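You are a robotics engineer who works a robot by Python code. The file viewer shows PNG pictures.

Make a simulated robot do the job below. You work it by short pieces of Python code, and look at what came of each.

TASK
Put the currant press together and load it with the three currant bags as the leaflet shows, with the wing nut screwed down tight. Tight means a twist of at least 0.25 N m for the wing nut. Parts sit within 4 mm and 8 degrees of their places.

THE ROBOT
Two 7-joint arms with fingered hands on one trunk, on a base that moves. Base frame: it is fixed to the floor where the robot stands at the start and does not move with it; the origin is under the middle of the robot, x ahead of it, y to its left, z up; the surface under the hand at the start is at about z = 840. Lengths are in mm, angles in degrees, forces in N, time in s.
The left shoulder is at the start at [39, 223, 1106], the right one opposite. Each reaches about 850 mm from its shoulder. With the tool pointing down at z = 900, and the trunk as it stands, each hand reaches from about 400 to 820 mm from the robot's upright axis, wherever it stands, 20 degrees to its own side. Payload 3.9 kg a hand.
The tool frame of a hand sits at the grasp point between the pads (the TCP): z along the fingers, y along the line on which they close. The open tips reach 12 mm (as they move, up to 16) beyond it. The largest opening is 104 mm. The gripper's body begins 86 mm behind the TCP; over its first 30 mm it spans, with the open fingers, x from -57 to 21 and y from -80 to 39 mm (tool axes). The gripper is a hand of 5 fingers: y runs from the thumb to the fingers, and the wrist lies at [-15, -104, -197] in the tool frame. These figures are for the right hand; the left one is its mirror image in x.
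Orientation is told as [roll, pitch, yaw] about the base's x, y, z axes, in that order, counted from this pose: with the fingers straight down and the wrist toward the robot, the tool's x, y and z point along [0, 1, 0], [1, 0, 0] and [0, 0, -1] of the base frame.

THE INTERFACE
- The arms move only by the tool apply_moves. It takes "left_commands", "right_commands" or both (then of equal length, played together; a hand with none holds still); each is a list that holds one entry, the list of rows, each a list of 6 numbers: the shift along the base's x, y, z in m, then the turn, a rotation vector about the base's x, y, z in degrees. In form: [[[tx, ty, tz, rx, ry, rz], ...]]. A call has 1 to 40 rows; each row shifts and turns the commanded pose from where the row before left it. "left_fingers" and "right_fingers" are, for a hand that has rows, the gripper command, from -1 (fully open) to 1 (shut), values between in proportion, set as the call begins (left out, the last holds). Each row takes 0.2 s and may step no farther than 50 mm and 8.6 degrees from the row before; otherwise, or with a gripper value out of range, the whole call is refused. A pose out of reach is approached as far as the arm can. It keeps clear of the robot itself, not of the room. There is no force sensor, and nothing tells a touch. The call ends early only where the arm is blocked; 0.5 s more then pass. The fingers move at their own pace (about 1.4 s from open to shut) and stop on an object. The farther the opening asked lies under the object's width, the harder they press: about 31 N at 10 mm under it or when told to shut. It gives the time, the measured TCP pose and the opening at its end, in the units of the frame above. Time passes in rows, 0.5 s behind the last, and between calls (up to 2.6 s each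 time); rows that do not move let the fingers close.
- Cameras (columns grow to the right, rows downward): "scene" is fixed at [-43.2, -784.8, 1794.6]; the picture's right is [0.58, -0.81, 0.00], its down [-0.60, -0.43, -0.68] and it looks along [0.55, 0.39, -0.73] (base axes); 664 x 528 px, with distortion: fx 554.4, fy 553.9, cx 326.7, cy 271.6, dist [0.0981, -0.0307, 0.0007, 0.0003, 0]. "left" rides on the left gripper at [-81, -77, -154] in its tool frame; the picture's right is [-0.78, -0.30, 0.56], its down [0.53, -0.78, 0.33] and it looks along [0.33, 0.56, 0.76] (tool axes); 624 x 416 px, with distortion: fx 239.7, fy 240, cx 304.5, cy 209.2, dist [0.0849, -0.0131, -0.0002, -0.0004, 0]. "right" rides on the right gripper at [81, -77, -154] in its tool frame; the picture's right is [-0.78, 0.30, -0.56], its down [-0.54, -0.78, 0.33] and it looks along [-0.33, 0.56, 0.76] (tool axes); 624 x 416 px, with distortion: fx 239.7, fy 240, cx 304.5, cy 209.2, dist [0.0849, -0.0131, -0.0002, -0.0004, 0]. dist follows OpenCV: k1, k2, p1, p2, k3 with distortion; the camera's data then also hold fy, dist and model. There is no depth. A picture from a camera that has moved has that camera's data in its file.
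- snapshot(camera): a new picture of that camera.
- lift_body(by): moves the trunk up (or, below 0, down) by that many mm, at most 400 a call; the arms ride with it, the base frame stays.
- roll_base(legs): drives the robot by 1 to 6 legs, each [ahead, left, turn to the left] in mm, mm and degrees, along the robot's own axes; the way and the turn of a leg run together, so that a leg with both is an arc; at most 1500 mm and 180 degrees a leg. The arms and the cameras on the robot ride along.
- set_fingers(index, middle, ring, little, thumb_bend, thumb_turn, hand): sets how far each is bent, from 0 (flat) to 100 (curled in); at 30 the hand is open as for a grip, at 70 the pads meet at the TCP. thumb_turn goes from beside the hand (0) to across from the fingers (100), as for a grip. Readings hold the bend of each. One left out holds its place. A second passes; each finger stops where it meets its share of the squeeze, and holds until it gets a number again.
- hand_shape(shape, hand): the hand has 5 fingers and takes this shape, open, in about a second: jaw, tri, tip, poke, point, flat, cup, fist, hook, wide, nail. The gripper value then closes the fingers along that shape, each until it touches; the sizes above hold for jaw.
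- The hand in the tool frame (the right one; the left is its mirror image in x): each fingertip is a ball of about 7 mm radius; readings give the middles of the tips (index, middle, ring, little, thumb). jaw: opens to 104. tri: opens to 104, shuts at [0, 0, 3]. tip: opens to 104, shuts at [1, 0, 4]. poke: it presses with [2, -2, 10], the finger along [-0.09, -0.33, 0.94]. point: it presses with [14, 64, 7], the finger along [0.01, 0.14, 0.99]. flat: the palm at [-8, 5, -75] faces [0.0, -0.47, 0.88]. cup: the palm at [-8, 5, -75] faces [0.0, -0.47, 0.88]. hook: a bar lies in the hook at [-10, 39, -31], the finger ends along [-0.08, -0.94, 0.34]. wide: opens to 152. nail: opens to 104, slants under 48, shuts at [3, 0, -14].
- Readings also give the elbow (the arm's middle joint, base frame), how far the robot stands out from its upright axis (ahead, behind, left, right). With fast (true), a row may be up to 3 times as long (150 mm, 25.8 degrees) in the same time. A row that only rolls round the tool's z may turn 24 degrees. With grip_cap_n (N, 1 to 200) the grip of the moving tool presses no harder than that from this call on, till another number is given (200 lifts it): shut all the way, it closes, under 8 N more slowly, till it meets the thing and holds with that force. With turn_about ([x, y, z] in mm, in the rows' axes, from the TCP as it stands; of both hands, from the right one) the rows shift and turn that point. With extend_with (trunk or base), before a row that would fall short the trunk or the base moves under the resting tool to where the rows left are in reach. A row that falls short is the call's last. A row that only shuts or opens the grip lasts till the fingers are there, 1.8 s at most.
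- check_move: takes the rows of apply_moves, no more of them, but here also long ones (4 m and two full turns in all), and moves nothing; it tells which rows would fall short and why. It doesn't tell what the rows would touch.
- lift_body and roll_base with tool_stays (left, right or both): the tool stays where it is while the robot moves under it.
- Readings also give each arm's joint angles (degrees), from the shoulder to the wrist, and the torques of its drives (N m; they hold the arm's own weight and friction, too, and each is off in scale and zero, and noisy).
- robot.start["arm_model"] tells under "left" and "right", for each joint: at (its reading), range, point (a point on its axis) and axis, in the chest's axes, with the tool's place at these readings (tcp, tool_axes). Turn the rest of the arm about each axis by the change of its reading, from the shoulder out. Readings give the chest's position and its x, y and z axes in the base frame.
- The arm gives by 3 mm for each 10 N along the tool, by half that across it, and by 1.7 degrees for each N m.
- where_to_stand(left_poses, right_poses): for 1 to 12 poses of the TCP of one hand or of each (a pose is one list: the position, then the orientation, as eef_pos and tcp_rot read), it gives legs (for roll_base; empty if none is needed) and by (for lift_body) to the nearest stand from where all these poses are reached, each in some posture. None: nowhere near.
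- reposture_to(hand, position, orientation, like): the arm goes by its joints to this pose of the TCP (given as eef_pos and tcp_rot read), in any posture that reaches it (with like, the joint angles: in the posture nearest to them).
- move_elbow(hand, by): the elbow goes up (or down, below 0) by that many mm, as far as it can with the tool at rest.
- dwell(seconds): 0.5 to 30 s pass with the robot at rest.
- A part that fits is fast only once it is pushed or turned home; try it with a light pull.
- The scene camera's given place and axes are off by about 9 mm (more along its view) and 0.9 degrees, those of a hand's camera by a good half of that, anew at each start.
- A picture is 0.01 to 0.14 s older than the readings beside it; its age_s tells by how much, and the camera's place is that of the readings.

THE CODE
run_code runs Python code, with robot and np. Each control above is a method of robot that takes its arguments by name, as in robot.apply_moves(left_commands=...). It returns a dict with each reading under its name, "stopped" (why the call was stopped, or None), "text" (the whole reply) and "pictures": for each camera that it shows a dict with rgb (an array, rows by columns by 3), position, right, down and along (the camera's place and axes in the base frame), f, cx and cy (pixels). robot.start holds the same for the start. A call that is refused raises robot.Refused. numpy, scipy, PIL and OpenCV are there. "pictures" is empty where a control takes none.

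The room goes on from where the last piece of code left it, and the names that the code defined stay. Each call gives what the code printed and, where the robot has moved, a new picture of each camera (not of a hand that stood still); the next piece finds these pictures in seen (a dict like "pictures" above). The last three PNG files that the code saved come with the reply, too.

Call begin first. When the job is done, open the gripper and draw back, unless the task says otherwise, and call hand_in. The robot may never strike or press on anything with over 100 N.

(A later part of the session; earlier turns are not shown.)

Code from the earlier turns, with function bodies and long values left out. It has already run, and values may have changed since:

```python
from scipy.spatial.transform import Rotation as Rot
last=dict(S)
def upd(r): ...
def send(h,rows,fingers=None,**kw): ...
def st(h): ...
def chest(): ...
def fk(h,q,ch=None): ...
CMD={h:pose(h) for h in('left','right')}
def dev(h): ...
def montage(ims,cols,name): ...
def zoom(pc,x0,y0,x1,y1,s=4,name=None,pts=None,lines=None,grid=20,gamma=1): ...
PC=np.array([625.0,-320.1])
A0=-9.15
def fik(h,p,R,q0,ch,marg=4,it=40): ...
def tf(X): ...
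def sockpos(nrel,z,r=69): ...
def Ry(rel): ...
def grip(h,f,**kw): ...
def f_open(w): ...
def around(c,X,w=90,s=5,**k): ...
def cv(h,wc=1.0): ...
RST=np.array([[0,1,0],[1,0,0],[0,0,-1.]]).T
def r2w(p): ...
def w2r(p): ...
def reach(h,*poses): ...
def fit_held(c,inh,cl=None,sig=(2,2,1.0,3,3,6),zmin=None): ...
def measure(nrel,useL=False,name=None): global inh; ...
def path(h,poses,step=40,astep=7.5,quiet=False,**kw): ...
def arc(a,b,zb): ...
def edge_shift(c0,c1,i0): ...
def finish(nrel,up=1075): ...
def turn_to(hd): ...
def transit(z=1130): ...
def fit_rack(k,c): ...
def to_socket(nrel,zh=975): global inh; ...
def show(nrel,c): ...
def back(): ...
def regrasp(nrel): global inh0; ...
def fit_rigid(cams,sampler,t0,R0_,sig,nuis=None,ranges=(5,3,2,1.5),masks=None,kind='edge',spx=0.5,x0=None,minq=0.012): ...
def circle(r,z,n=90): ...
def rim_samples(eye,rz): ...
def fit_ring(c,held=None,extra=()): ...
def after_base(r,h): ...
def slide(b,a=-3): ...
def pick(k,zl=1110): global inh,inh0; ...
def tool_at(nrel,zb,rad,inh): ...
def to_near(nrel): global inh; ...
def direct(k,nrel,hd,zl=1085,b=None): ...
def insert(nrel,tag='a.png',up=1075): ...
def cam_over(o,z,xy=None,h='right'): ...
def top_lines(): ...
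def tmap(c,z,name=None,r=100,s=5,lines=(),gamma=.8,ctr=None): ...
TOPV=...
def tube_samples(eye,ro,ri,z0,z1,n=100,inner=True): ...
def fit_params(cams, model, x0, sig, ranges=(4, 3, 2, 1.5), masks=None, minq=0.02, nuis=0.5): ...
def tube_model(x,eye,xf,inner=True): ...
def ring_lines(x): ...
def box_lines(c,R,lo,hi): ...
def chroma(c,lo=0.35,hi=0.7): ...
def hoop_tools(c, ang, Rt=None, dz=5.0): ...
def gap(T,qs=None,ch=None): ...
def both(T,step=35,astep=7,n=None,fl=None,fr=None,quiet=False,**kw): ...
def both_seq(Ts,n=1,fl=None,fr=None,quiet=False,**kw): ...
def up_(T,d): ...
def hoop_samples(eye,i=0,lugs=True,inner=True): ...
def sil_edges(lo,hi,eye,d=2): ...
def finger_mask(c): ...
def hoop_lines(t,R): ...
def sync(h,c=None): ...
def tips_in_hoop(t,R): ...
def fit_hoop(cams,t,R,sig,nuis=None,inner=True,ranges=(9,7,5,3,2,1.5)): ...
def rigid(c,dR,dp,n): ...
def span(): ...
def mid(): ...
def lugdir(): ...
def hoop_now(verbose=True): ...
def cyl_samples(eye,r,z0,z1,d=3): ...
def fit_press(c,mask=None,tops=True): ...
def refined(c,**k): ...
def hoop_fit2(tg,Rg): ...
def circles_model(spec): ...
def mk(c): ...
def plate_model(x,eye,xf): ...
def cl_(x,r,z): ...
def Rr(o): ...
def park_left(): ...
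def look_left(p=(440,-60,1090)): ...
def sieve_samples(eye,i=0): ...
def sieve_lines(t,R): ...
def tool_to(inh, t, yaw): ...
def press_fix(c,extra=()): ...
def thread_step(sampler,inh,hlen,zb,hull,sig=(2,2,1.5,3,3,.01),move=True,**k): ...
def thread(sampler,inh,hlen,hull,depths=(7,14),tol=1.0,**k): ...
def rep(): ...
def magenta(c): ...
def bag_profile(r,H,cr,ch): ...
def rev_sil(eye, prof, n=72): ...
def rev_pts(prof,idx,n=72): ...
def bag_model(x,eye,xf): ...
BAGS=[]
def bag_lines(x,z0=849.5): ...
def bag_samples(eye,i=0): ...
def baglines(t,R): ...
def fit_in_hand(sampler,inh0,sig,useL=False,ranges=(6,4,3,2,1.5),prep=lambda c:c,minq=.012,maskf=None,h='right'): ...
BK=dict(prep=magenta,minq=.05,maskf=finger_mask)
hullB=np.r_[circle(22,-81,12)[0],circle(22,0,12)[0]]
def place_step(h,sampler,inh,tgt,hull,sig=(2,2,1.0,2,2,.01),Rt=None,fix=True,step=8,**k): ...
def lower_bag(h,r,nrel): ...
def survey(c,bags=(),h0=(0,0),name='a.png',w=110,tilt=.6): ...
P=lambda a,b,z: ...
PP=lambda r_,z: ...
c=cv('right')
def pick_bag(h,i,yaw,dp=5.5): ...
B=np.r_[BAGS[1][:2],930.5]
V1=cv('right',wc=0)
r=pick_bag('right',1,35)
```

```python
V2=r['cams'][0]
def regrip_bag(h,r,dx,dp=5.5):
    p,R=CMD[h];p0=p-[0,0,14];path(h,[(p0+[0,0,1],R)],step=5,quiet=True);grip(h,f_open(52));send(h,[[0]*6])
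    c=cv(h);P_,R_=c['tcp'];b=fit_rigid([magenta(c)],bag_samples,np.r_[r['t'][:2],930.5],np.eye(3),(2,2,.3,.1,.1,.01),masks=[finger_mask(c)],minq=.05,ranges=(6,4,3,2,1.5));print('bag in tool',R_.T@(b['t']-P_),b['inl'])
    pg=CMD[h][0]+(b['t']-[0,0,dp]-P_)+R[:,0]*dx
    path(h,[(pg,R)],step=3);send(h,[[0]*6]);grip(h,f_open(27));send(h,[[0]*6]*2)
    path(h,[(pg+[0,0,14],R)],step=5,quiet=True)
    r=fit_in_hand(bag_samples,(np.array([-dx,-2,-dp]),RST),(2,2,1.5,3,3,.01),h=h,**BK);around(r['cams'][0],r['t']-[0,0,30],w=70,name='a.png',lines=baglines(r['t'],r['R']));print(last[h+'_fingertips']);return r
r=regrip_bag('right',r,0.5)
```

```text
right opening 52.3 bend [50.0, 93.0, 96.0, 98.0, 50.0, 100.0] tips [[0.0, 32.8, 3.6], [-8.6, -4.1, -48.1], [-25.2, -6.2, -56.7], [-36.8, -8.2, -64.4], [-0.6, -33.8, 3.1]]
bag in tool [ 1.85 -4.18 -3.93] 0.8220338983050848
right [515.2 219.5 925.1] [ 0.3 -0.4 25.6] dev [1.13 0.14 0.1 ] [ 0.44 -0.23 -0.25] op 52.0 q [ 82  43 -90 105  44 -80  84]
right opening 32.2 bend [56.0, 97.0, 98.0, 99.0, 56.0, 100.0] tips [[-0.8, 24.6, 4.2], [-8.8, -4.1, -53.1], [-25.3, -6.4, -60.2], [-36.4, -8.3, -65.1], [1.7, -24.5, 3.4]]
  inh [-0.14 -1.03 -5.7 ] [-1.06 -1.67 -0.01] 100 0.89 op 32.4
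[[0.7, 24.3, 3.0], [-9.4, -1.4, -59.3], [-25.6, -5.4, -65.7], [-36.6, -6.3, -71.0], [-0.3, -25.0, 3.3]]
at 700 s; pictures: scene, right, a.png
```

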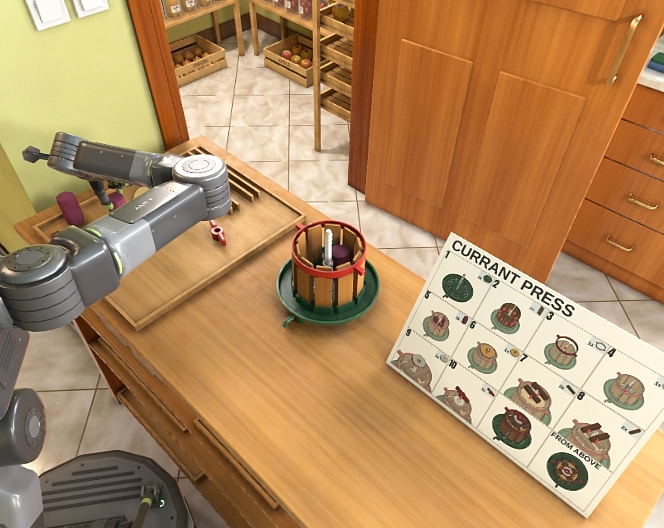

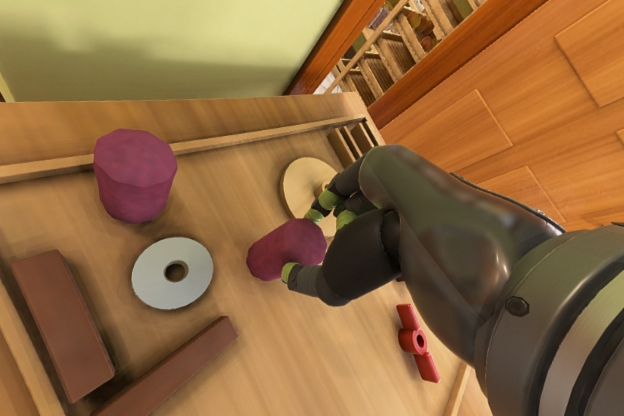

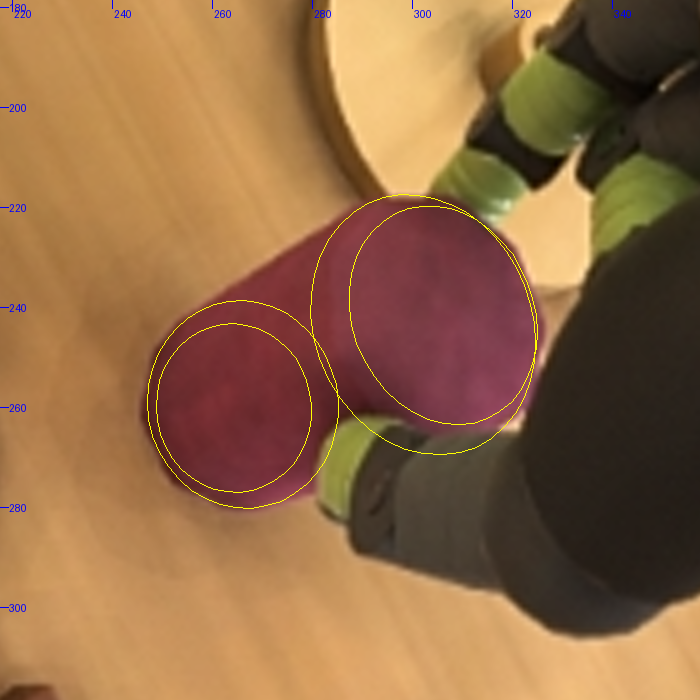

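```python
V3=r['cams'][0]
p,R=CMD['right'];path('right',[(p+[0,0,60],R),(np.r_[p[:2],1100],R),transit(1145)],step=25)
turn_to(10.6)
tg=sockpos(-120,1135,35)
print(reach('right',(tg,Ry(-30)),(sockpos(-120,975,35),Ry(-30))))
path('right',[(tg,Ry(-30))],step=25)
r=fit_in_hand(bag_samples,r['inh'],(2,2,1.5,3,3,.01),**BK);sync('right',r['cams'][0])
```

```text
right [ 586.2  106.2 1144.3] [ 0.1  0.  17.6] dev [ 1.24 -0.64 -0.7 ] [0.1  0.03 0.  ] op 32.6 q [103  58 -77 104  66 -97  65]
base [-7.5, 1.1, 10.0] toward table -7.6 chest z 1194.5
True
right [ 604.6 -347.7 1132.8] [ -0.3   0.  -39. ] dev [ 1.7  -0.46 -2.2 ] [-0.23  0.19  0.15] op 33.1 q [101  60 -79  87  57 -98  68]
  inh [-0.2  -0.4  -5.71] [-0.59 -0.52 -0.01] 94 0.87 op 33.1
at 708 s; pictures: scene, right, left
```

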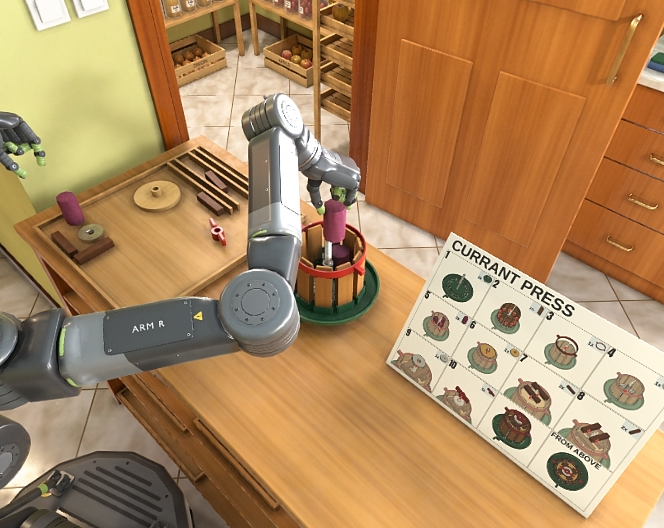

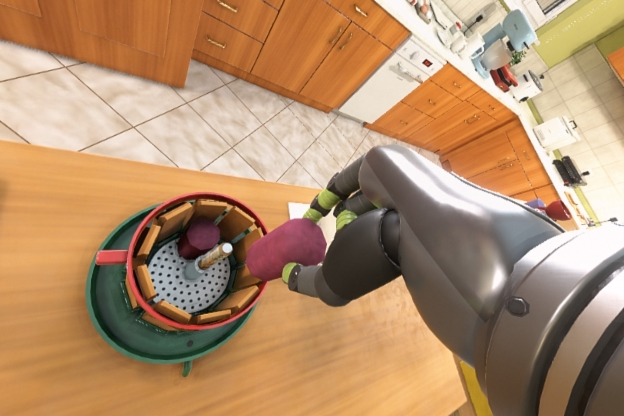

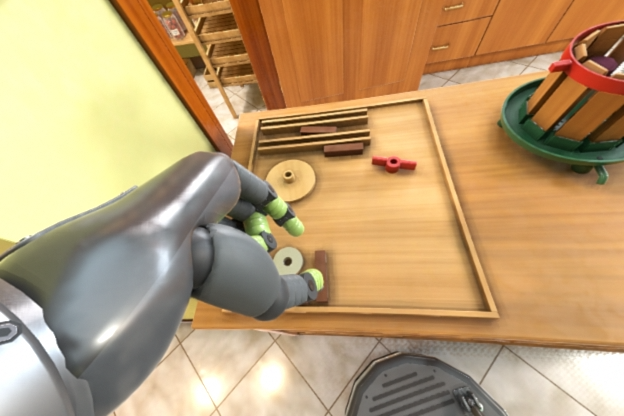

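```python
def lower_bag(h,r,nrel,rad=34.7):
    for z in(1092,1050,1012):
        r=place_step(h,bag_samples,r['inh'],sockpos(nrel,z,rad),hullB,**BK);print('  dev',dev(h)[0])
    r=place_step(h,bag_samples,r['inh'],sockpos(nrel,996,rad),hullB,step=4,**BK);st(h);print('  dev',dev(h)[0]);return r
r=lower_bag('right',r,-120)
c=cv('right');around(c,np.r_[PC[:2],980],w=140,s=3.5,name='a.png')
```

```text
inh [-0.28 -0.23 -5.54] [-0.47 -0.48 -0.01] 93 0.85 op 33.1
  press [ 0.41 -0.33 -0.11 -0.03  0.05  0.  ] [40, 52] 1.0 hoop off [ 3.16  1.09 -0.21]
  err [ 0.43 -0.15 47.49] tilt [-0.07  0.86] rot [ 0.86 -0.06  0.  ]
  dev [0.38 1.62 0.27]
  inh [-0.01 -0.99 -6.77] [-0.42 -0.72 -0.01] 83 0.78 op 32.5
  press [-0.06  0.37 -0.38 -0.03  0.05  0.  ] [40, 55] 1.0 hoop off [ 3.45  0.88 -0.83]
  err [-0.01  1.07 44.  ] tilt [0.01 0.01] rot [ 0.   -0.01  0.  ]
  dev [-1.66 -0.92  0.27]
  inh [ 0.47 -1.59 -7.66] [-1.24 -1.12 -0.01] 74 0.85 op 32.5
  press [-0.66 -0.05 -0.1  -0.03  0.05  0.  ] [46, 59] 0.96 hoop off [ 3.65  0.64 -0.57]
  err [-0.62 -0.96 38.57] tilt [-0.47  0.79] rot [0.86 0.33 0.  ]
  dev [ 0.02 -0.19  0.37]
  inh [ 0.36 -1.72 -8.96] [-0.73  0.45 -0.02] 51 0.69 op 32.5
  press [0.45 0.05 0.22 0.01 0.03 0.  ] [44, 46] 1.0 hoop off [2.93 1.02 0.39]
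  err [-0.91  0.28 16.69] tilt [-0.33 -1.88] rot [-1.81  0.62  0.  ]
right [ 604.8 -347.8  988.9] [ -0.4   0.6 -39.2] open 32.5 q [ 85.4  63.  -83.6  91.3  51.5 -83.9  79. ] t 714.1
  dev [-0.03  0.12  1.53]
at 714 s; pictures: scene, right, a.png
```

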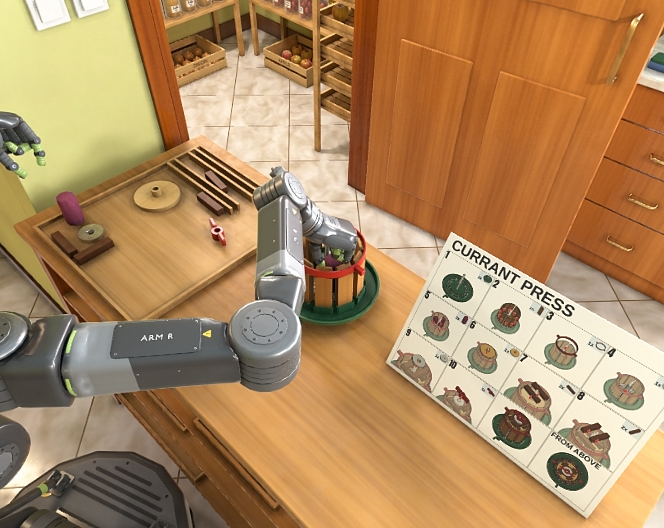

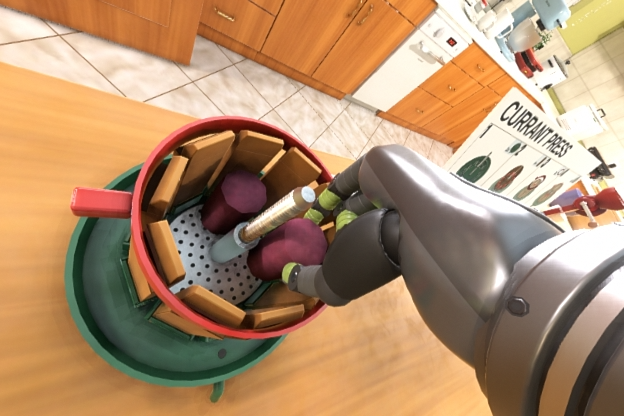

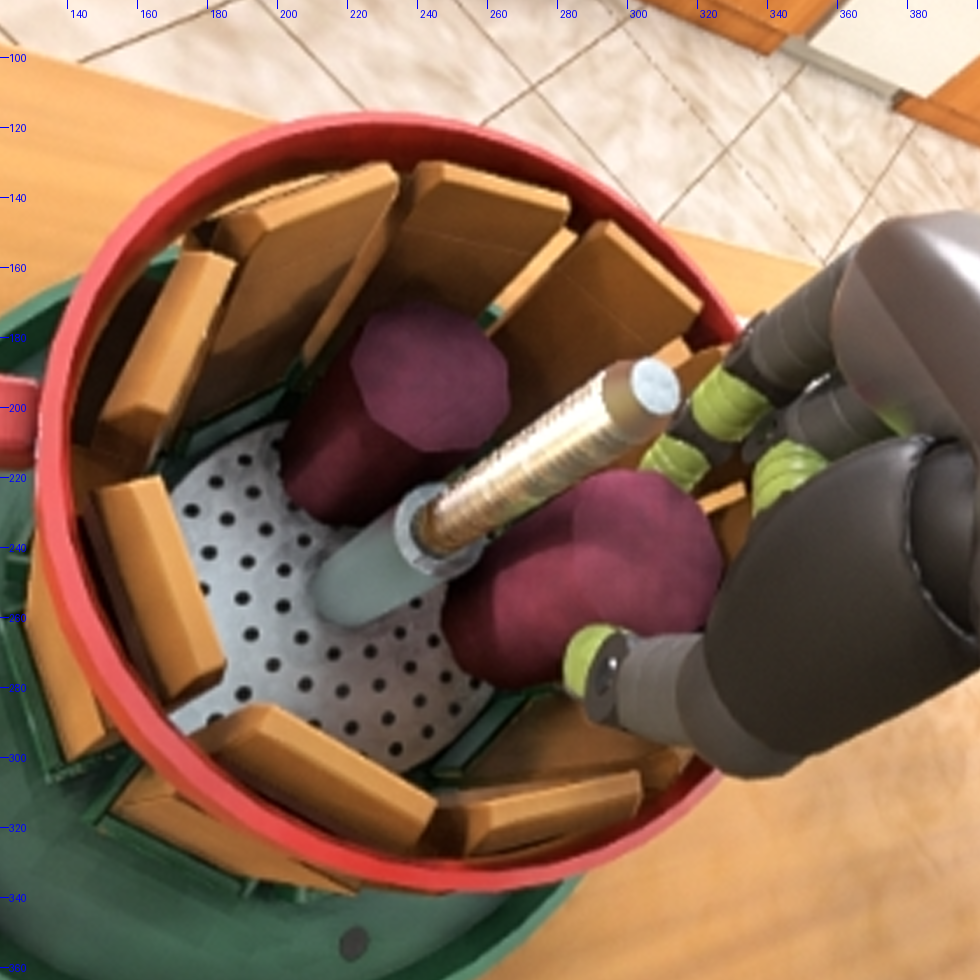

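```python
p,R=CMD['right']
p2=p-R[:,1]*1.5+R[:,0]*.5;p2[2]=978.5
path('right',[(p2,R)],step=2.5)
c=cv('right');g=press_fix(c);print(last['right_bend'])
zoom(c,100,90,400,390,3,name='a.png')
```

```text
right [ 603.3 -347.8  980. ] [ -0.5   0.6 -39.2] dev [-0.68 -1.22  1.5 ] [ 0.23 -0.21 -0.11] op 32.5 q [ 84  63 -84  91  51 -83  80]
  press [-0.58 -0.26 -0.06  0.02  0.03 -0.  ] [46, 45] 0.99 hoop off [2.95 0.92 0.33]
[56.0, 100.0, 100.0, 100.0, 56.0, 100.0]
at 715 s; pictures: scene, right, a.png
```

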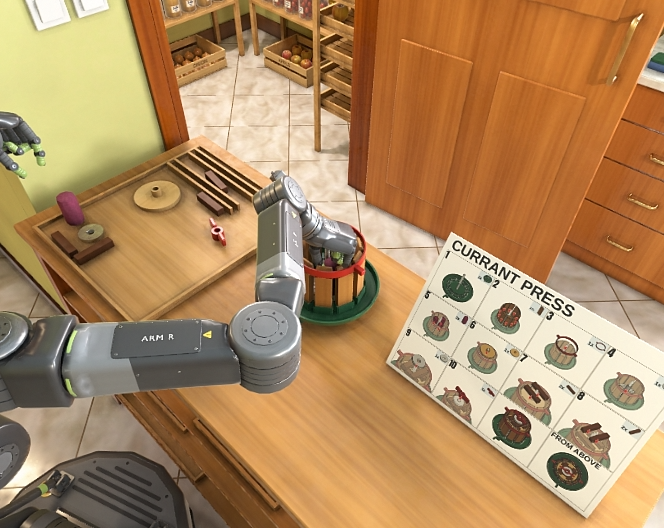

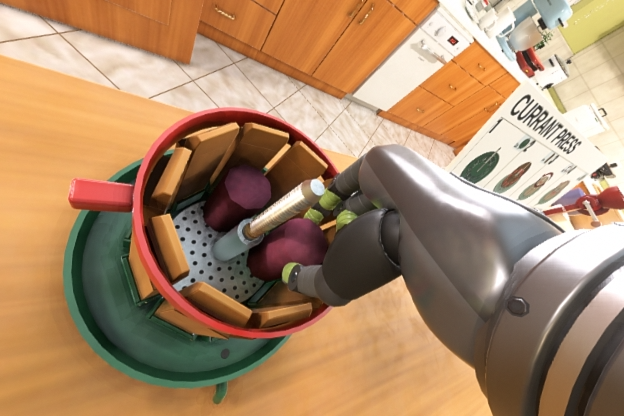

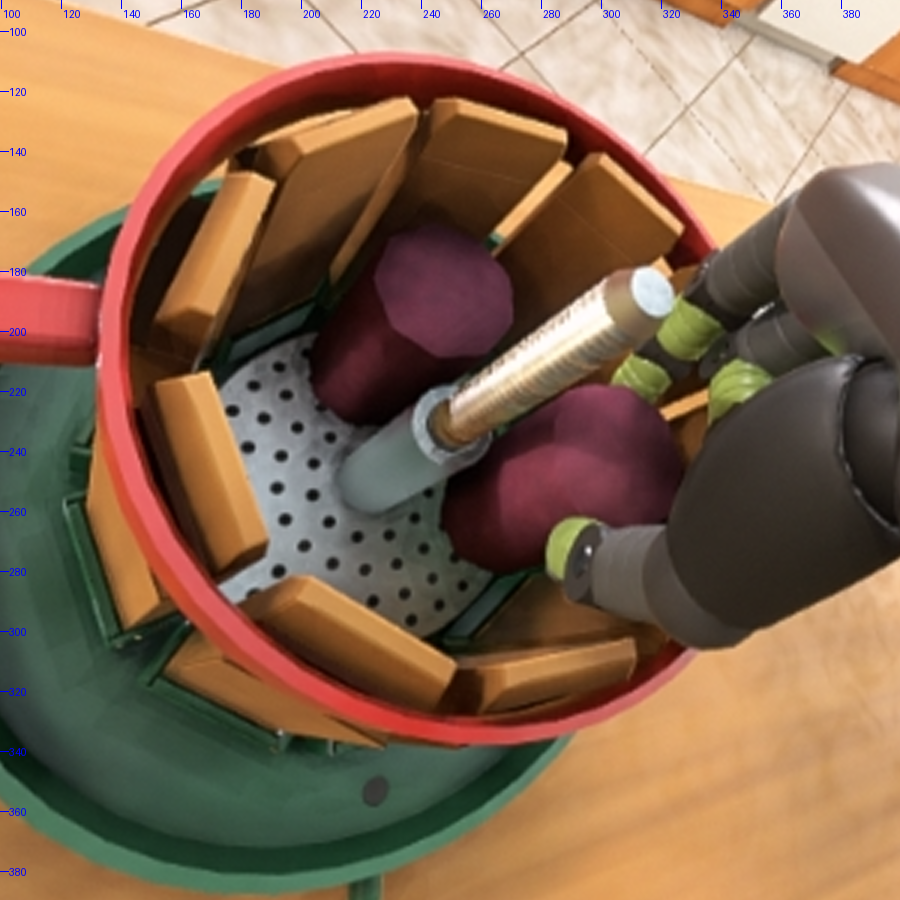

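```python
p,R=CMD['right'];path('right',[(p-[0,0,2],R)],step=2)
ims=[]
for b in (54,51):
    upd(robot.set_fingers(index=b,hand='right'));print(last['right_bend'],last['right_fingertips'][0],last['right_fingertips'][4])
    c=cv('right');ims.append(zoom(c,120,100,380,360,2))
montage(ims,2,'a.png')
```

```text
right [ 603.4 -346.4  978.6] [ -0.4   0.6 -39.2] dev [-0.58  0.18  2.1 ] [ 0.31 -0.27 -0.11] op 32.5 q [ 84  63 -84  92  51 -83  80]
[54.0, 100.0, 100.0, 100.0, 57.0, 100.0] [4.9, 27.7, 3.9] [0.4, -25.7, 2.7]
[51.0, 100.0, 100.0, 100.0, 57.0, 100.0] [6.3, 32.3, 3.4] [0.4, -25.7, 2.7]
at 718 s; pictures: scene, right, a.png
```

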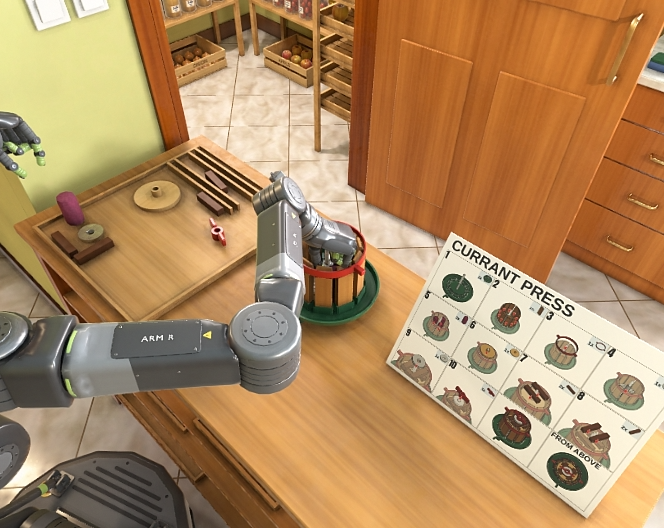

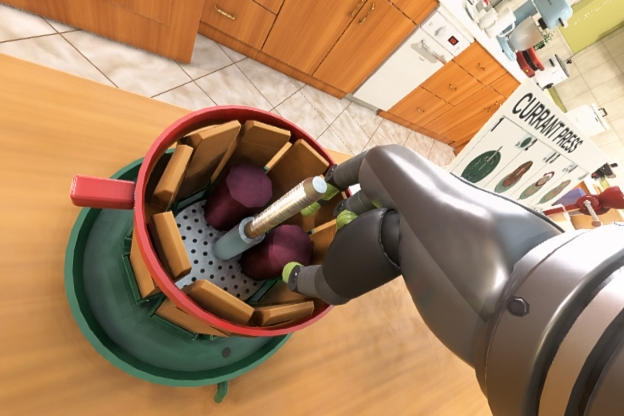

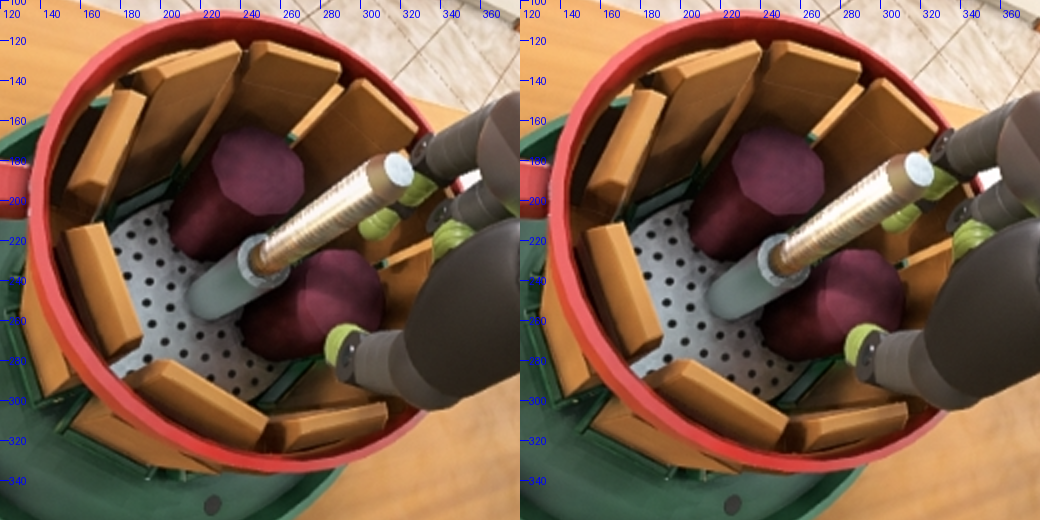

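```python
p,R=CMD['right'];path('right',[(p+[0,0,30],R)],step=8);path('right',[(p+[0,0,100],R)],step=20)
c=cv('right');q,hh,bb=survey(c,[0,-120],(3,1),name='b.png')
print(reach('right',TOPV));path('right',[TOPV])
c=cv('right');q,hh,bb=survey(c,[0,-120],(3,1))
```

```text
right [ 601.8 -345.9 1006.6] [ -0.4   0.6 -39.2] dev [-2.18  0.68  0.1 ] [ 0.31 -0.27 -0.11] op 42.2 q [ 87  63 -82  92  52 -86  78]
right [ 602.  -346.8 1076.4] [ -0.4   0.6 -39.2] dev [-1.98 -0.22 -0.1 ] [ 0.31 -0.27 -0.11] op 42.2 q [ 96  62 -81  90  56 -93  73]
  press [-0.7  -0.99 -0.14 -0.03  0.08  0.  ] [46, 11] 1.0
hoop [  3.78   0.87 989.11] tilt [ 0.06 -0.46] yaw -91.4 178 0.78
bag 0 err [1.65 0.48 0.31] tilt [-0.85 -1.09] 55 0.82
bag -120 err [ 1.96 -2.22  0.52] tilt [-0.22  1.19] 84 0.9
True
right [ 667.9 -363.4 1110.2] [10.5 15.2  5.4] dev [-0.76  0.95  0.36] [0.46 0.24 0.27] op 42.2 q [100  44 -71  33  84 -87  -2]
  press [ 0.72 -0.7  -0.43 -0.04 -0.05  0.  ] [6, 13] 1.0
hoop [  3.31   1.37 988.89] tilt [ 1.35 -0.23] yaw -91.7 226 0.74
bag 0 err [1.29 0.83 0.03] tilt [ 0.   -0.01] 19 1.0
bag -120 err [ 1.71 -1.97  0.03] tilt [-0.02  0.  ] 20 0.9
at 722 s; pictures: scene, right, b.png, a.png
```

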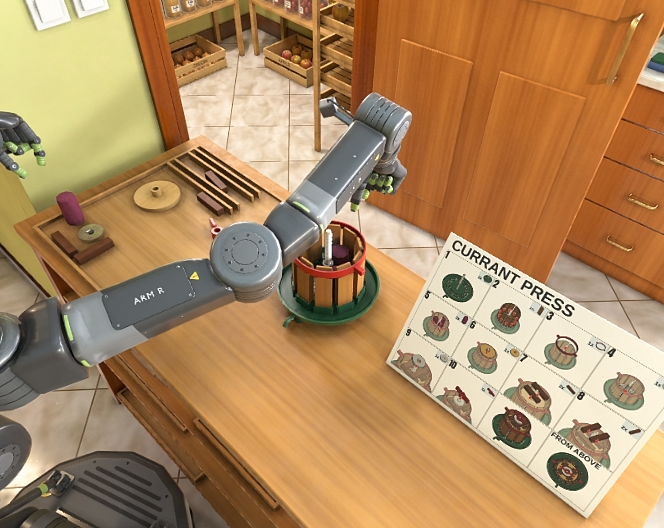

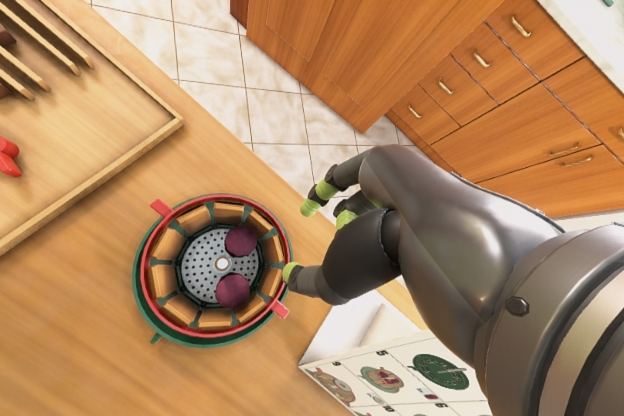

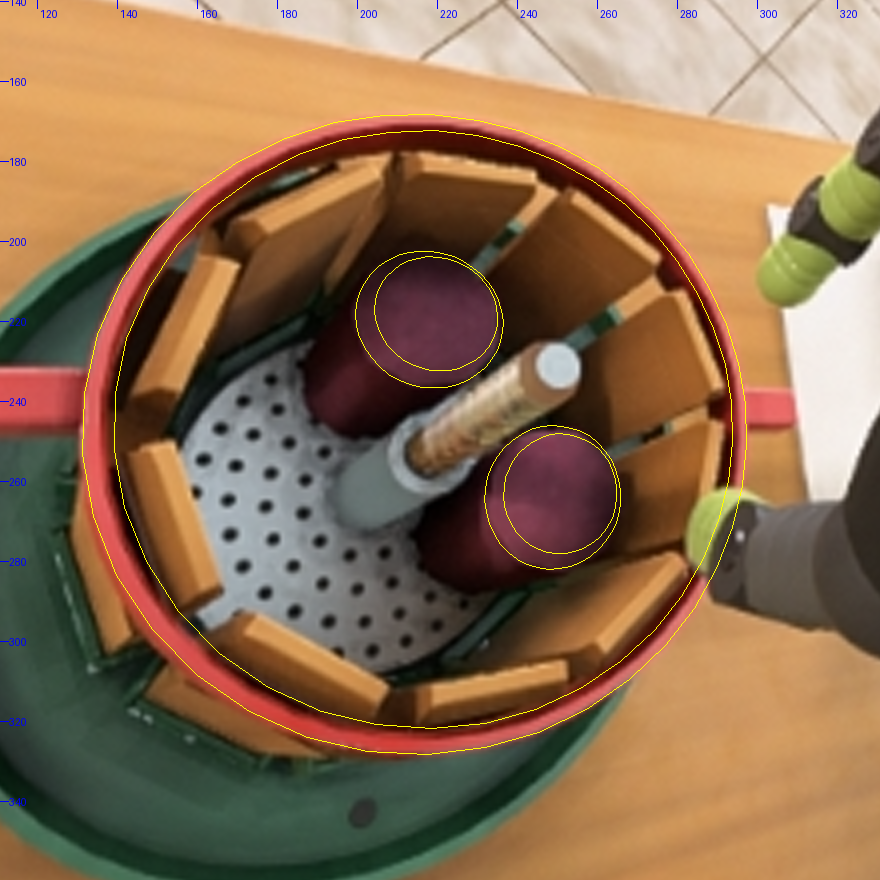

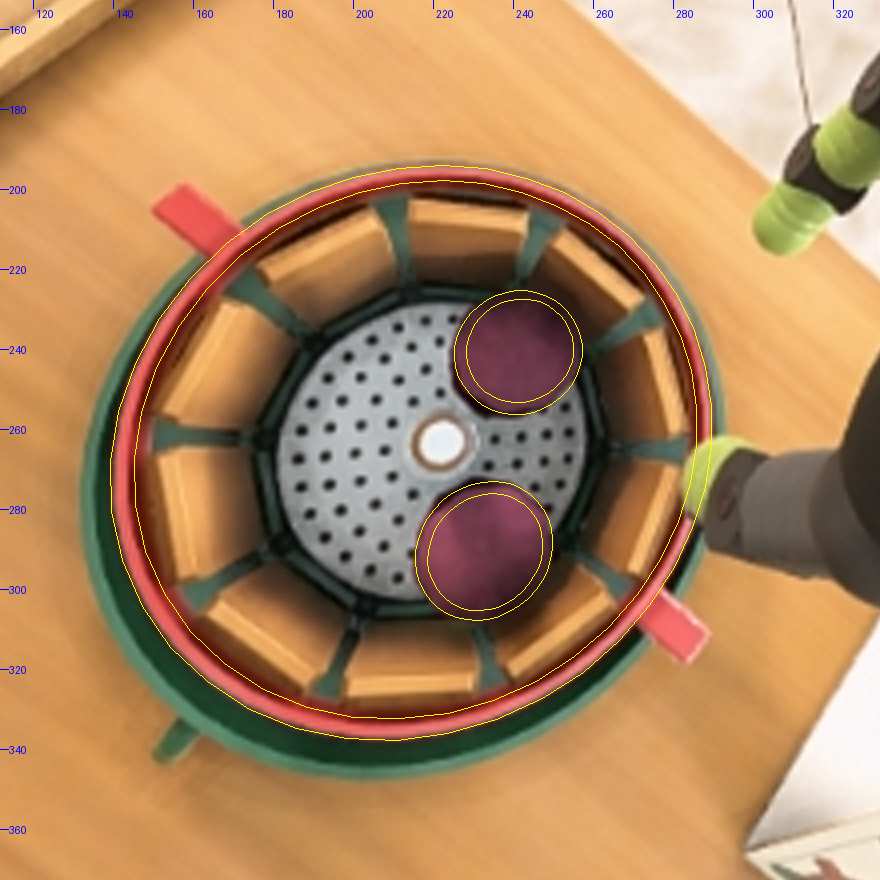

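```python
path('right',[(TOPV[0]+[0,0,40],TOPV[1]),(r2w([450,-250,1170]),Rr((15,0,0)))],fingers=f_open(30))
print('elbows',tf(np.array(last['right_elbow'])),tf(np.array(last['left_elbow'])));st('left')
B=np.r_[BAGS[2][:2],930.5];print(tf(B),w2r(B))
for y in (-20,0,20,45): print(y,reach('left',(B+[0,0,150],Ry(y)),(B-[0,0,9],Ry(y))))
```

```text
right [ 478.  -165.9 1171.8] [15.1  0.   9.8] dev [-1.08  1.06  1.8 ] [ 0.1   0.02 -0.2 ] op 29.8 q [ 96  67 -64 115  85 -82  55]
elbows [ 318.53 -434.38 1219.5 ] [  46.17  522.69 1156.4 ]
left [ 363.5  197.7 1128.6] [-24.9   2.9  10.8] open 26.9 q [ 75.8  53.2 -47.2 130.   74.7 -88.2  79.1] t 724.4
[400.95 398.92 930.5 ] [516.82 242.93 930.5 ]
-20 True
0 True
20 True
45 True
at 724 s; pictures: scene, right
```

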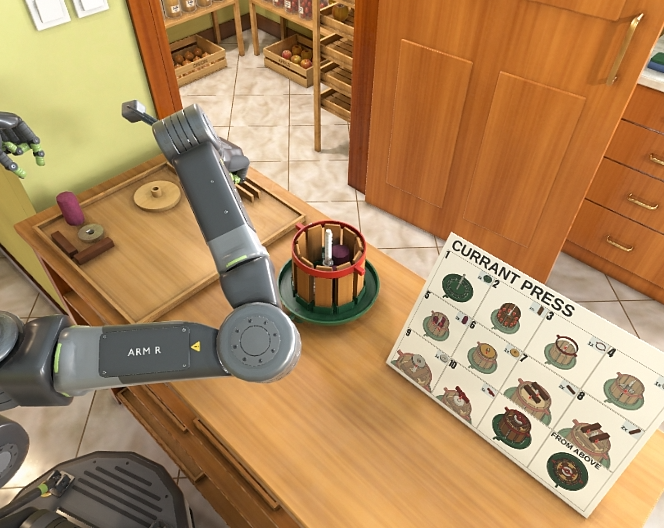

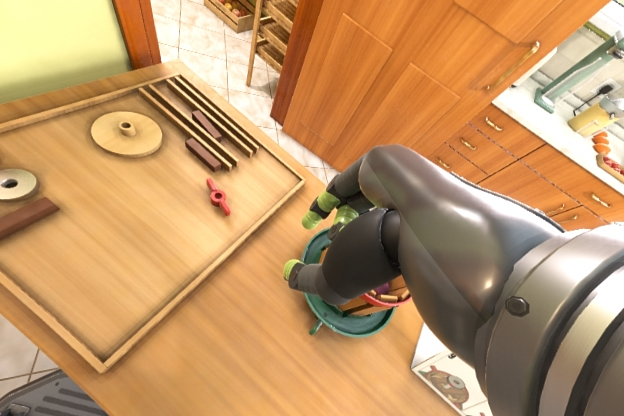

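```python
ch=chest()
for y in (-10,15,35):
    q=np.array(last['left_joint angles']);p0,Ra=CMD['left']
    seq=[(B+[0,0,190],Ry(y)),(B-[0,0,6],Ry(y))]
    for p1,Rb in seq:
        for s in np.linspace(0,1,12):
            Rm=Rot.from_rotvec(Rot.from_matrix(Rb@Ra.T).as_rotvec()*s).as_matrix()@Ra
            q,n=fik('left',p0+(p1-p0)*s,Rm,q,ch)
        p0,Ra=p1,Rb
        _,_,J=fk('left',q,ch);print(y,np.round(q),round(n,1),'elbow',tf(J[3]).round(),'wrist',tf(J[5]).round())
```

```text
-10 [ 79.  52. -51.  99.  78. -84.  12.] 0.0 elbow [  53.  519. 1167.] wrist [ 301.  432. 1318.]
-10 [ 57.  55. -58. 101.  65. -60.  11.] 0.0 elbow [  11.  516. 1095.] wrist [ 301.  432. 1122.]
15 [ 82.  51. -56. 105.  65. -91.  41.] 0.0 elbow [  62.  517. 1177.] wrist [ 296.  386. 1318.]
15 [ 61.  54. -64. 107.  47. -69.  48.] 0.0 elbow [  23.  515. 1101.] wrist [ 296.  386. 1122.]
35 [  86.   47.  -61.  106.   57. -101.   62.] 0.0 elbow [  83.  508. 1187.] wrist [ 307.  351. 1318.]
35 [ 65.  50. -70. 108.  39. -81.  71.] 0.0 elbow [  48.  508. 1106.] wrist [ 307.  351. 1122.]
at 724 s; pictures: none, as the robot has not moved
```

```python
path('left',[(B+[0,0,170],Ry(15))]);c=cv('left',wc=0);sync('left',c)
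VL1=c
h='left';yaw=15
path(h,[(B+[0,0,90],Ry(yaw)),(B+[0,0,30],Ry(yaw))],fingers=f_open(62));c=cv(h,wc=0);sync(h,c);VL2=c
r=fit_rigid([magenta(c)],bag_samples,B,np.eye(3),(2,2,.3,.1,.1,.01),masks=[finger_mask(c)],minq=.05,ranges=(6,4,3,2,1.5));print('bag',r['t'],r['n'],r['inl'])
pg=r['t']-[0,0,5.5];path(h,[(pg+[0,0,20],Ry(yaw)),(pg,Ry(yaw))],step=10)
c=cv(h,wc=0);P_,R_=c['tcp'];b=fit_rigid([magenta(c)],bag_samples,np.r_[r['t'][:2],930.5],np.eye(3),(2,2,.3,.1,.1,.01),masks=[finger_mask(c)],minq=.05,ranges=(6,4,3,2,1.5));print('bag in tool',R_.T@(b['t']-P_),b['inl'],last['left_fingertips'])
around(c,b['t']-[0,0,30],w=70,name='a.png',lines=baglines(b['t'],b['R']))
```

```text
left [ 459.7  331.9 1102.6] [ 0.1 -0.1  6. ] dev [0.42 1.82 2.1 ] [ 0.11 -0.09  0.15] op 26.9 q [ 80  52 -55 106  63 -90  42]
left [457.6 331.  958.8] [ 0.  -0.1  6. ] dev [-1.68  0.92 -1.7 ] [ 0.01 -0.1   0.15] op 64.2 q [ 63  55 -63 109  50 -73  47]
bag [458.8  329.94 930.78] 127 0.7322834645669292
left [458.8 329.4 923.7] [-0.2  0.4  5.6] dev [ 0.   -0.54 -1.58] [-0.24  0.38 -0.25] op 64.2 q [ 61  54 -63 108  48 -70  47]
bag in tool [ 0.73 -0.71 -5.49] 0.7083333333333334 [[0.0, 37.3, 4.2], [9.2, -4.2, -47.1], [25.1, -6.9, -56.1], [36.0, -8.5, -62.4], [0.2, -39.2, 4.7]]
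at 729 s; pictures: scene, left, a.png
```

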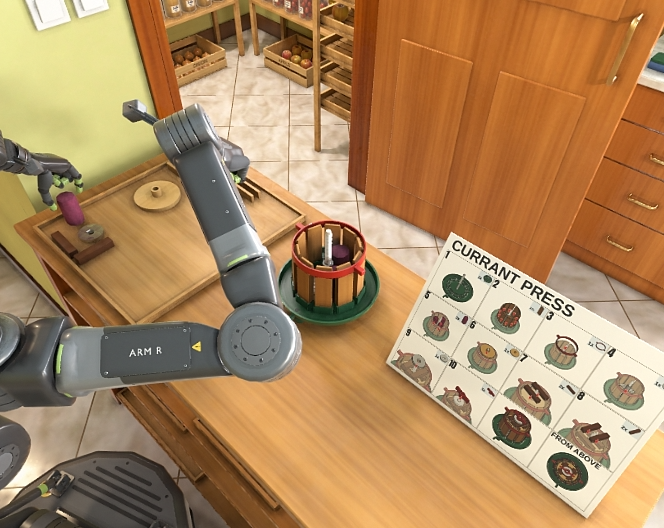

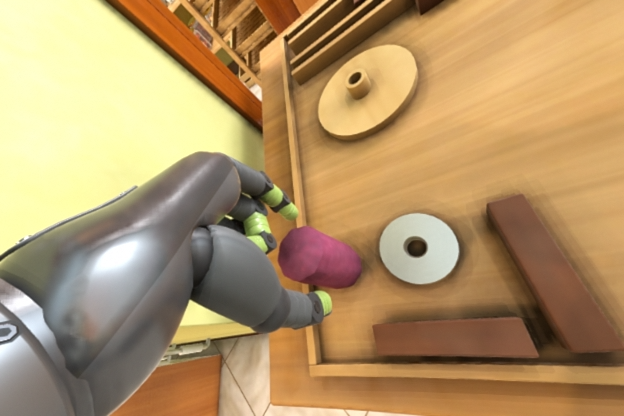

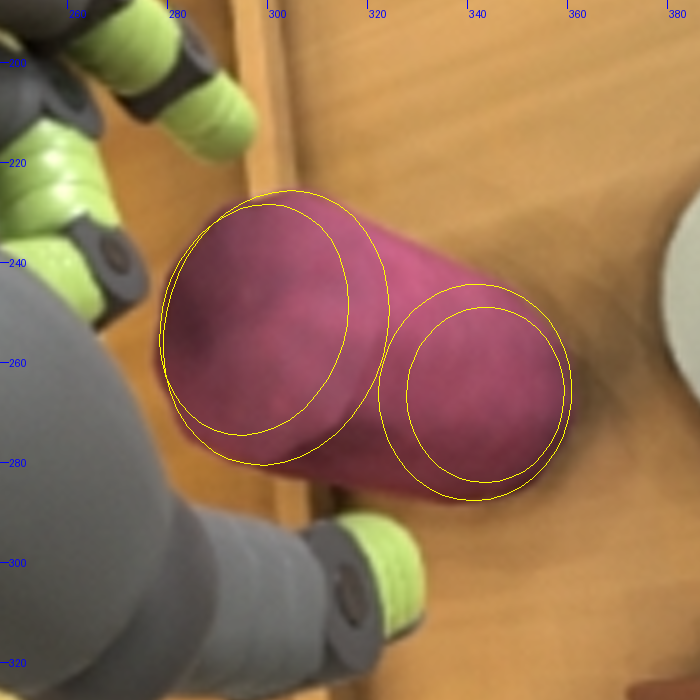

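```python
VL3=c
grip(h,f_open(27));send(h,[[0]*6]*2)
p,R=CMD[h];path(h,[(p+[0,0,14],R)],step=5)
r=fit_in_hand(bag_samples,(np.array([.7,-.7,-5.5]),RST),(2,2,1,3,3,.01),h=h,**BK);around(r['cams'][0],r['t']-[0,0,30],w=70,name='a.png',lines=baglines(r['t'],r['R']));print(last[h+'_fingertips'])
```

```text
left opening 33.4 bend [59.0, 96.0, 98.0, 99.0, 56.0, 100.0] tips [[-1.9, 22.3, 4.3], [8.5, -3.6, -52.2], [24.3, -7.7, -59.9], [36.0, -6.8, -65.7], [1.3, -26.9, 3.4]]
left [461.1 327.8 940. ] [-0.2  0.4  5.5] dev [ 2.3  -2.14  0.72] [-0.24  0.38 -0.35] op 33.0 q [ 62  54 -62 108  49 -71  47]
  inh [ 4.59 -3.33 -6.3 ] [-1.52 -2.52  0.02] 80 0.84 op 33.0
[[-0.2, 20.8, 4.0], [8.5, -2.7, -58.6], [25.1, -4.0, -63.9], [36.9, -4.8, -69.9], [0.2, -26.6, 2.9]]
at 733 s; pictures: scene, left, a.png
```

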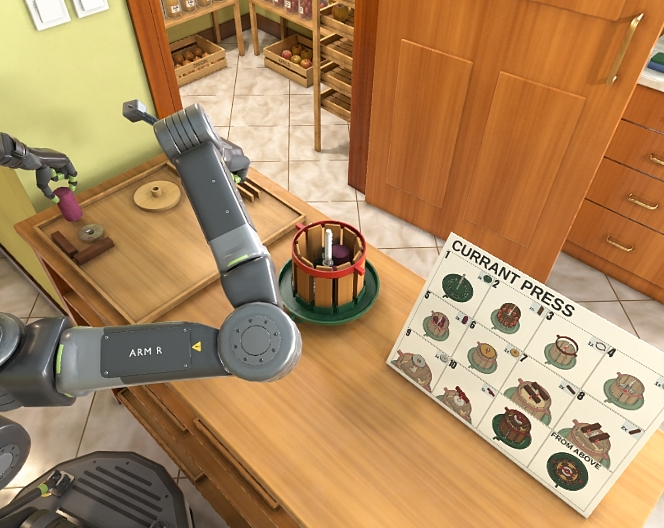

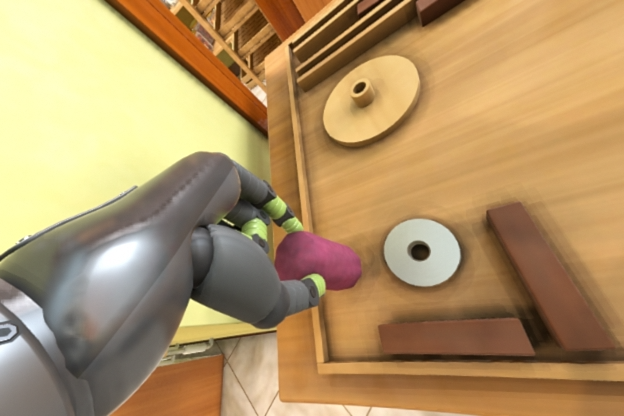

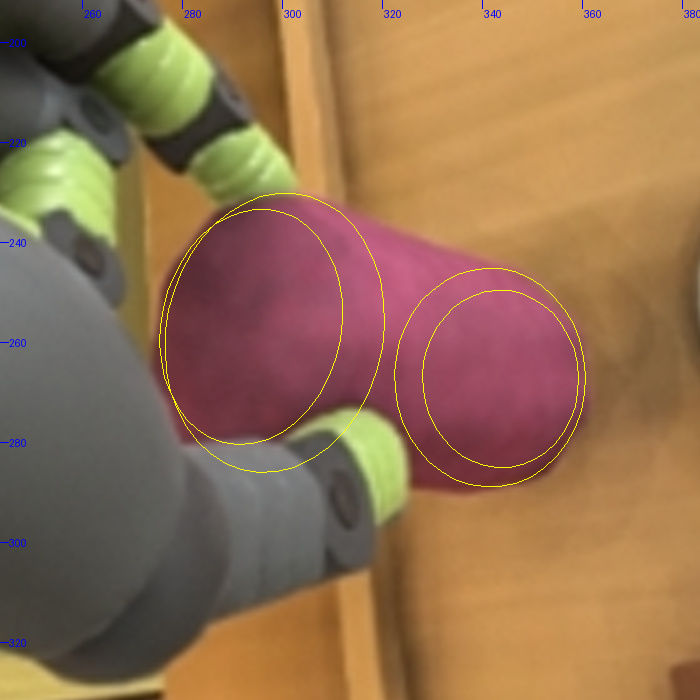

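```python
upd(robot.dwell(seconds=3))
r=fit_in_hand(bag_samples,r['inh'],(2,2,.5,3,3,.01),h=h,**BK);print(last[h+'_fingertips'])
```

```text
inh [ 4.2  -3.79 -6.53] [-0.57 -3.1  -0.01] 87 0.84 op 31.3
[[-0.6, 20.7, 3.9], [8.5, -2.7, -58.6], [25.1, -4.0, -63.9], [36.9, -4.8, -69.9], [0.2, -26.6, 2.9]]
at 736 s; pictures: scene
```

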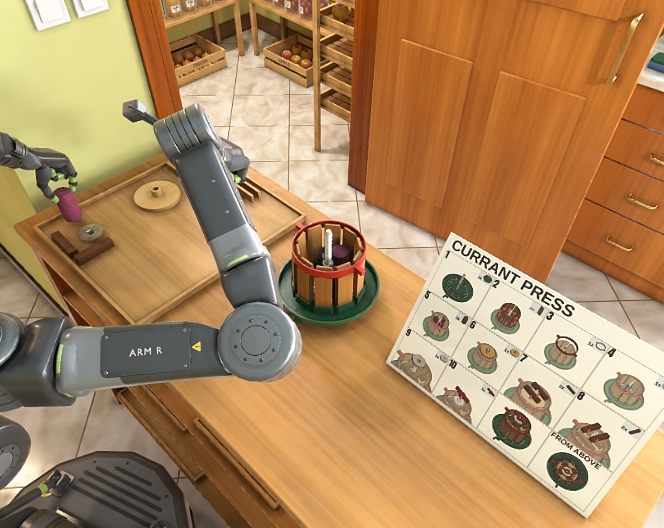

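```python
p,R=CMD[h];path(h,[(p+[0,0,60],R),(np.r_[p[:2],1100],R),(r2w([490,170,1150]),Rr((0,0,10)))],step=25)
path('right',[(r2w([430,-260,1185]),Rr((15,0,0)))])
turn_to(A0)
slide(-216)
print(last['robot x, y, heading'],tf(np.r_[last['robot x, y, heading'][:2],0]))
tg=sockpos(120,1135,31)
print(reach('left',(tg,Ry(30)),(sockpos(120,975,31),Ry(30))))
```

```text
left [ 446.6  251.5 1151.2] [-0.2  0.1 19.8] dev [ 1.06 -2.1   1.2 ] [-0.22  0.03 -0.2 ] op 31.4 q [  93   39  -62  108   63 -107   67]
right [ 460.8 -181.5 1185.7] [15.2  0.1  9.9] dev [-0.32 -1.22  0.7 ] [ 0.18  0.13 -0.1 ] op 29.8 q [ 99  69 -63 117  88 -85  54]
base [-5.5, -0.4, -9.2] toward table -5.4 chest z 1195.9
base [-36.0, -212.9, -9.0] table frame [  -1.69 -215.92] chest z 1196.4
[-36.0, -212.9, -9.0] [  -1.69 -215.92    0.  ]
True
at 744 s; pictures: scene, right, left
```

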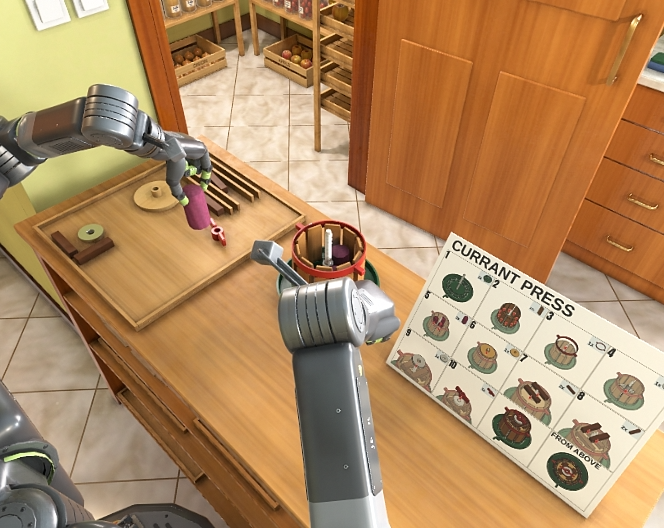

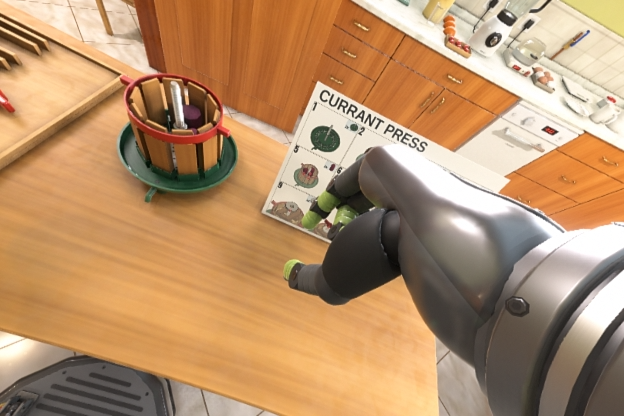

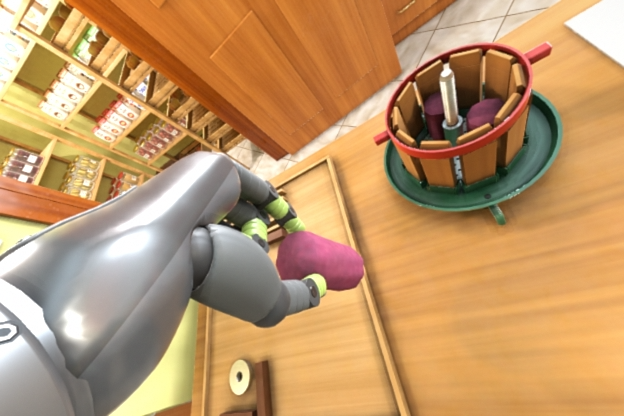

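```python
path('left',[(tg,Ry(32))],step=25)
r=fit_in_hand(bag_samples,r['inh'],(2,2,.3,3,3,.01),h='left',**BK);sync('left',r['cams'][0])
def lower_bag(h,r,nrel,rad=34.2):
    sg=(2,2,.15,2,2,.01)
    for z in(1092,1050,1012):
        r=place_step(h,bag_samples,r['inh'],sockpos(nrel,z,rad),hullB,sig=sg,**BK);print('  dev',dev(h)[0])
    r=place_step(h,bag_samples,r['inh'],sockpos(nrel,996,rad),hullB,sig=sg,step=4,**BK);st(h);print('  dev',dev(h)[0]);return r
r=lower_bag('left',r,122)
r=fit_in_hand(bag_samples,r['inh'],(2,2,.15,2,2,.01),h='left',**BK);c=r['cams'][0];g=press_fix(c,[r['t']+np.array(hullB)@r['R'].T]);print('err',tf(r['t']-g['x'][:3]-sockpos(122,996,34.2)),'tilt',tf(r['R'][:,2])[:2]*57.3)
around(c,np.r_[PC[:2],980],w=140,s=3.5,name='a.png',lines=baglines(r['t'],r['R']))
```

```text
left [ 613.9 -286.3 1134. ] [ 0.2 -0.2 22.5] dev [-0.07  4.83 -1.  ] [ 0.26 -0.11 -0.35] op 31.3 q [100  -3 -76  42  49 -95  71]
  inh [ 4.14 -3.55 -6.6 ] [ 0.06 -4.72 -0.04] 82 0.78 op 31.3
  inh [ 4.17 -3.54 -6.61] [ 0.06 -4.76 -0.04] 81 0.75 op 31.3
  press [ 0.3   1.89  0.09 -0.    0.06  0.  ] [50, 67] 0.98 hoop off [3.47 1.04 0.08]
  err [-2.56  1.92 48.85] tilt [-2.52  3.87] rot [4.22 1.87 0.  ]
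  dev [ 0.81 -2.33  0.53]
  inh [ 3.88 -3.33 -6.66] [ 0.56 -4.88 -0.02] 76 0.74 op 31.3
  press [-0.93  1.5   0.36 -0.02  0.08 -0.  ] [55, 70] 0.97 hoop off [ 3.88  1.15 -0.36]
  err [ 1.58 -0.43 42.  ] tilt [0.22 0.6 ] rot [ 0.56 -0.32  0.  ]
  dev [-0.73 -1.77  1.32]
  inh [ 3.89 -2.89 -6.68] [ 1.14 -4.27  0.01] 55 0.73 op 31.3
  press [-0.07  2.67  0.81 -0.04  0.09  0.  ] [56, 62] 0.91 hoop off [ 3.79  1.03 -0.53]
  err [-0.47 -0.77 37.95] tilt [ 1.02 -0.45] rot [-0.61 -0.94  0.  ]
  dev [-0.03 -2.68  0.49]
  inh [ 5.69 -3.2  -6.55] [ 1.03 -2.78  0.01] 54 0.87 op 31.3
  press [ 0.01  2.29  0.93 -0.05  0.07 -0.  ] [54, 57] 0.88 hoop off [ 3.96  1.28 -0.5 ]
  err [-0.94  0.93 15.68] tilt [ 0.79 -1.07] rot [-1.19 -0.61  0.  ]
left [ 617.4 -290.4  988.4] [ 2.7 -1.2 22.6] open 31.3 q [ 89.5  -2.5 -87.8  45.7  49.  -86.   80.2] t 753.4
  dev [ 0.61 -1.87 -1.36]
  inh [ 7.85 -2.63 -6.45] [ 0.4  -5.65 -0.04] 36 0.81 op 31.3
  press [ 0.34  1.78  1.3  -0.06  0.03 -0.  ] [52, 60] 0.87 hoop off [ 3.97  1.62 -0.39]
err [-0.77  2.94 -1.34] tilt [-2.23  2.02]
at 753 s; pictures: scene, left, a.png
```

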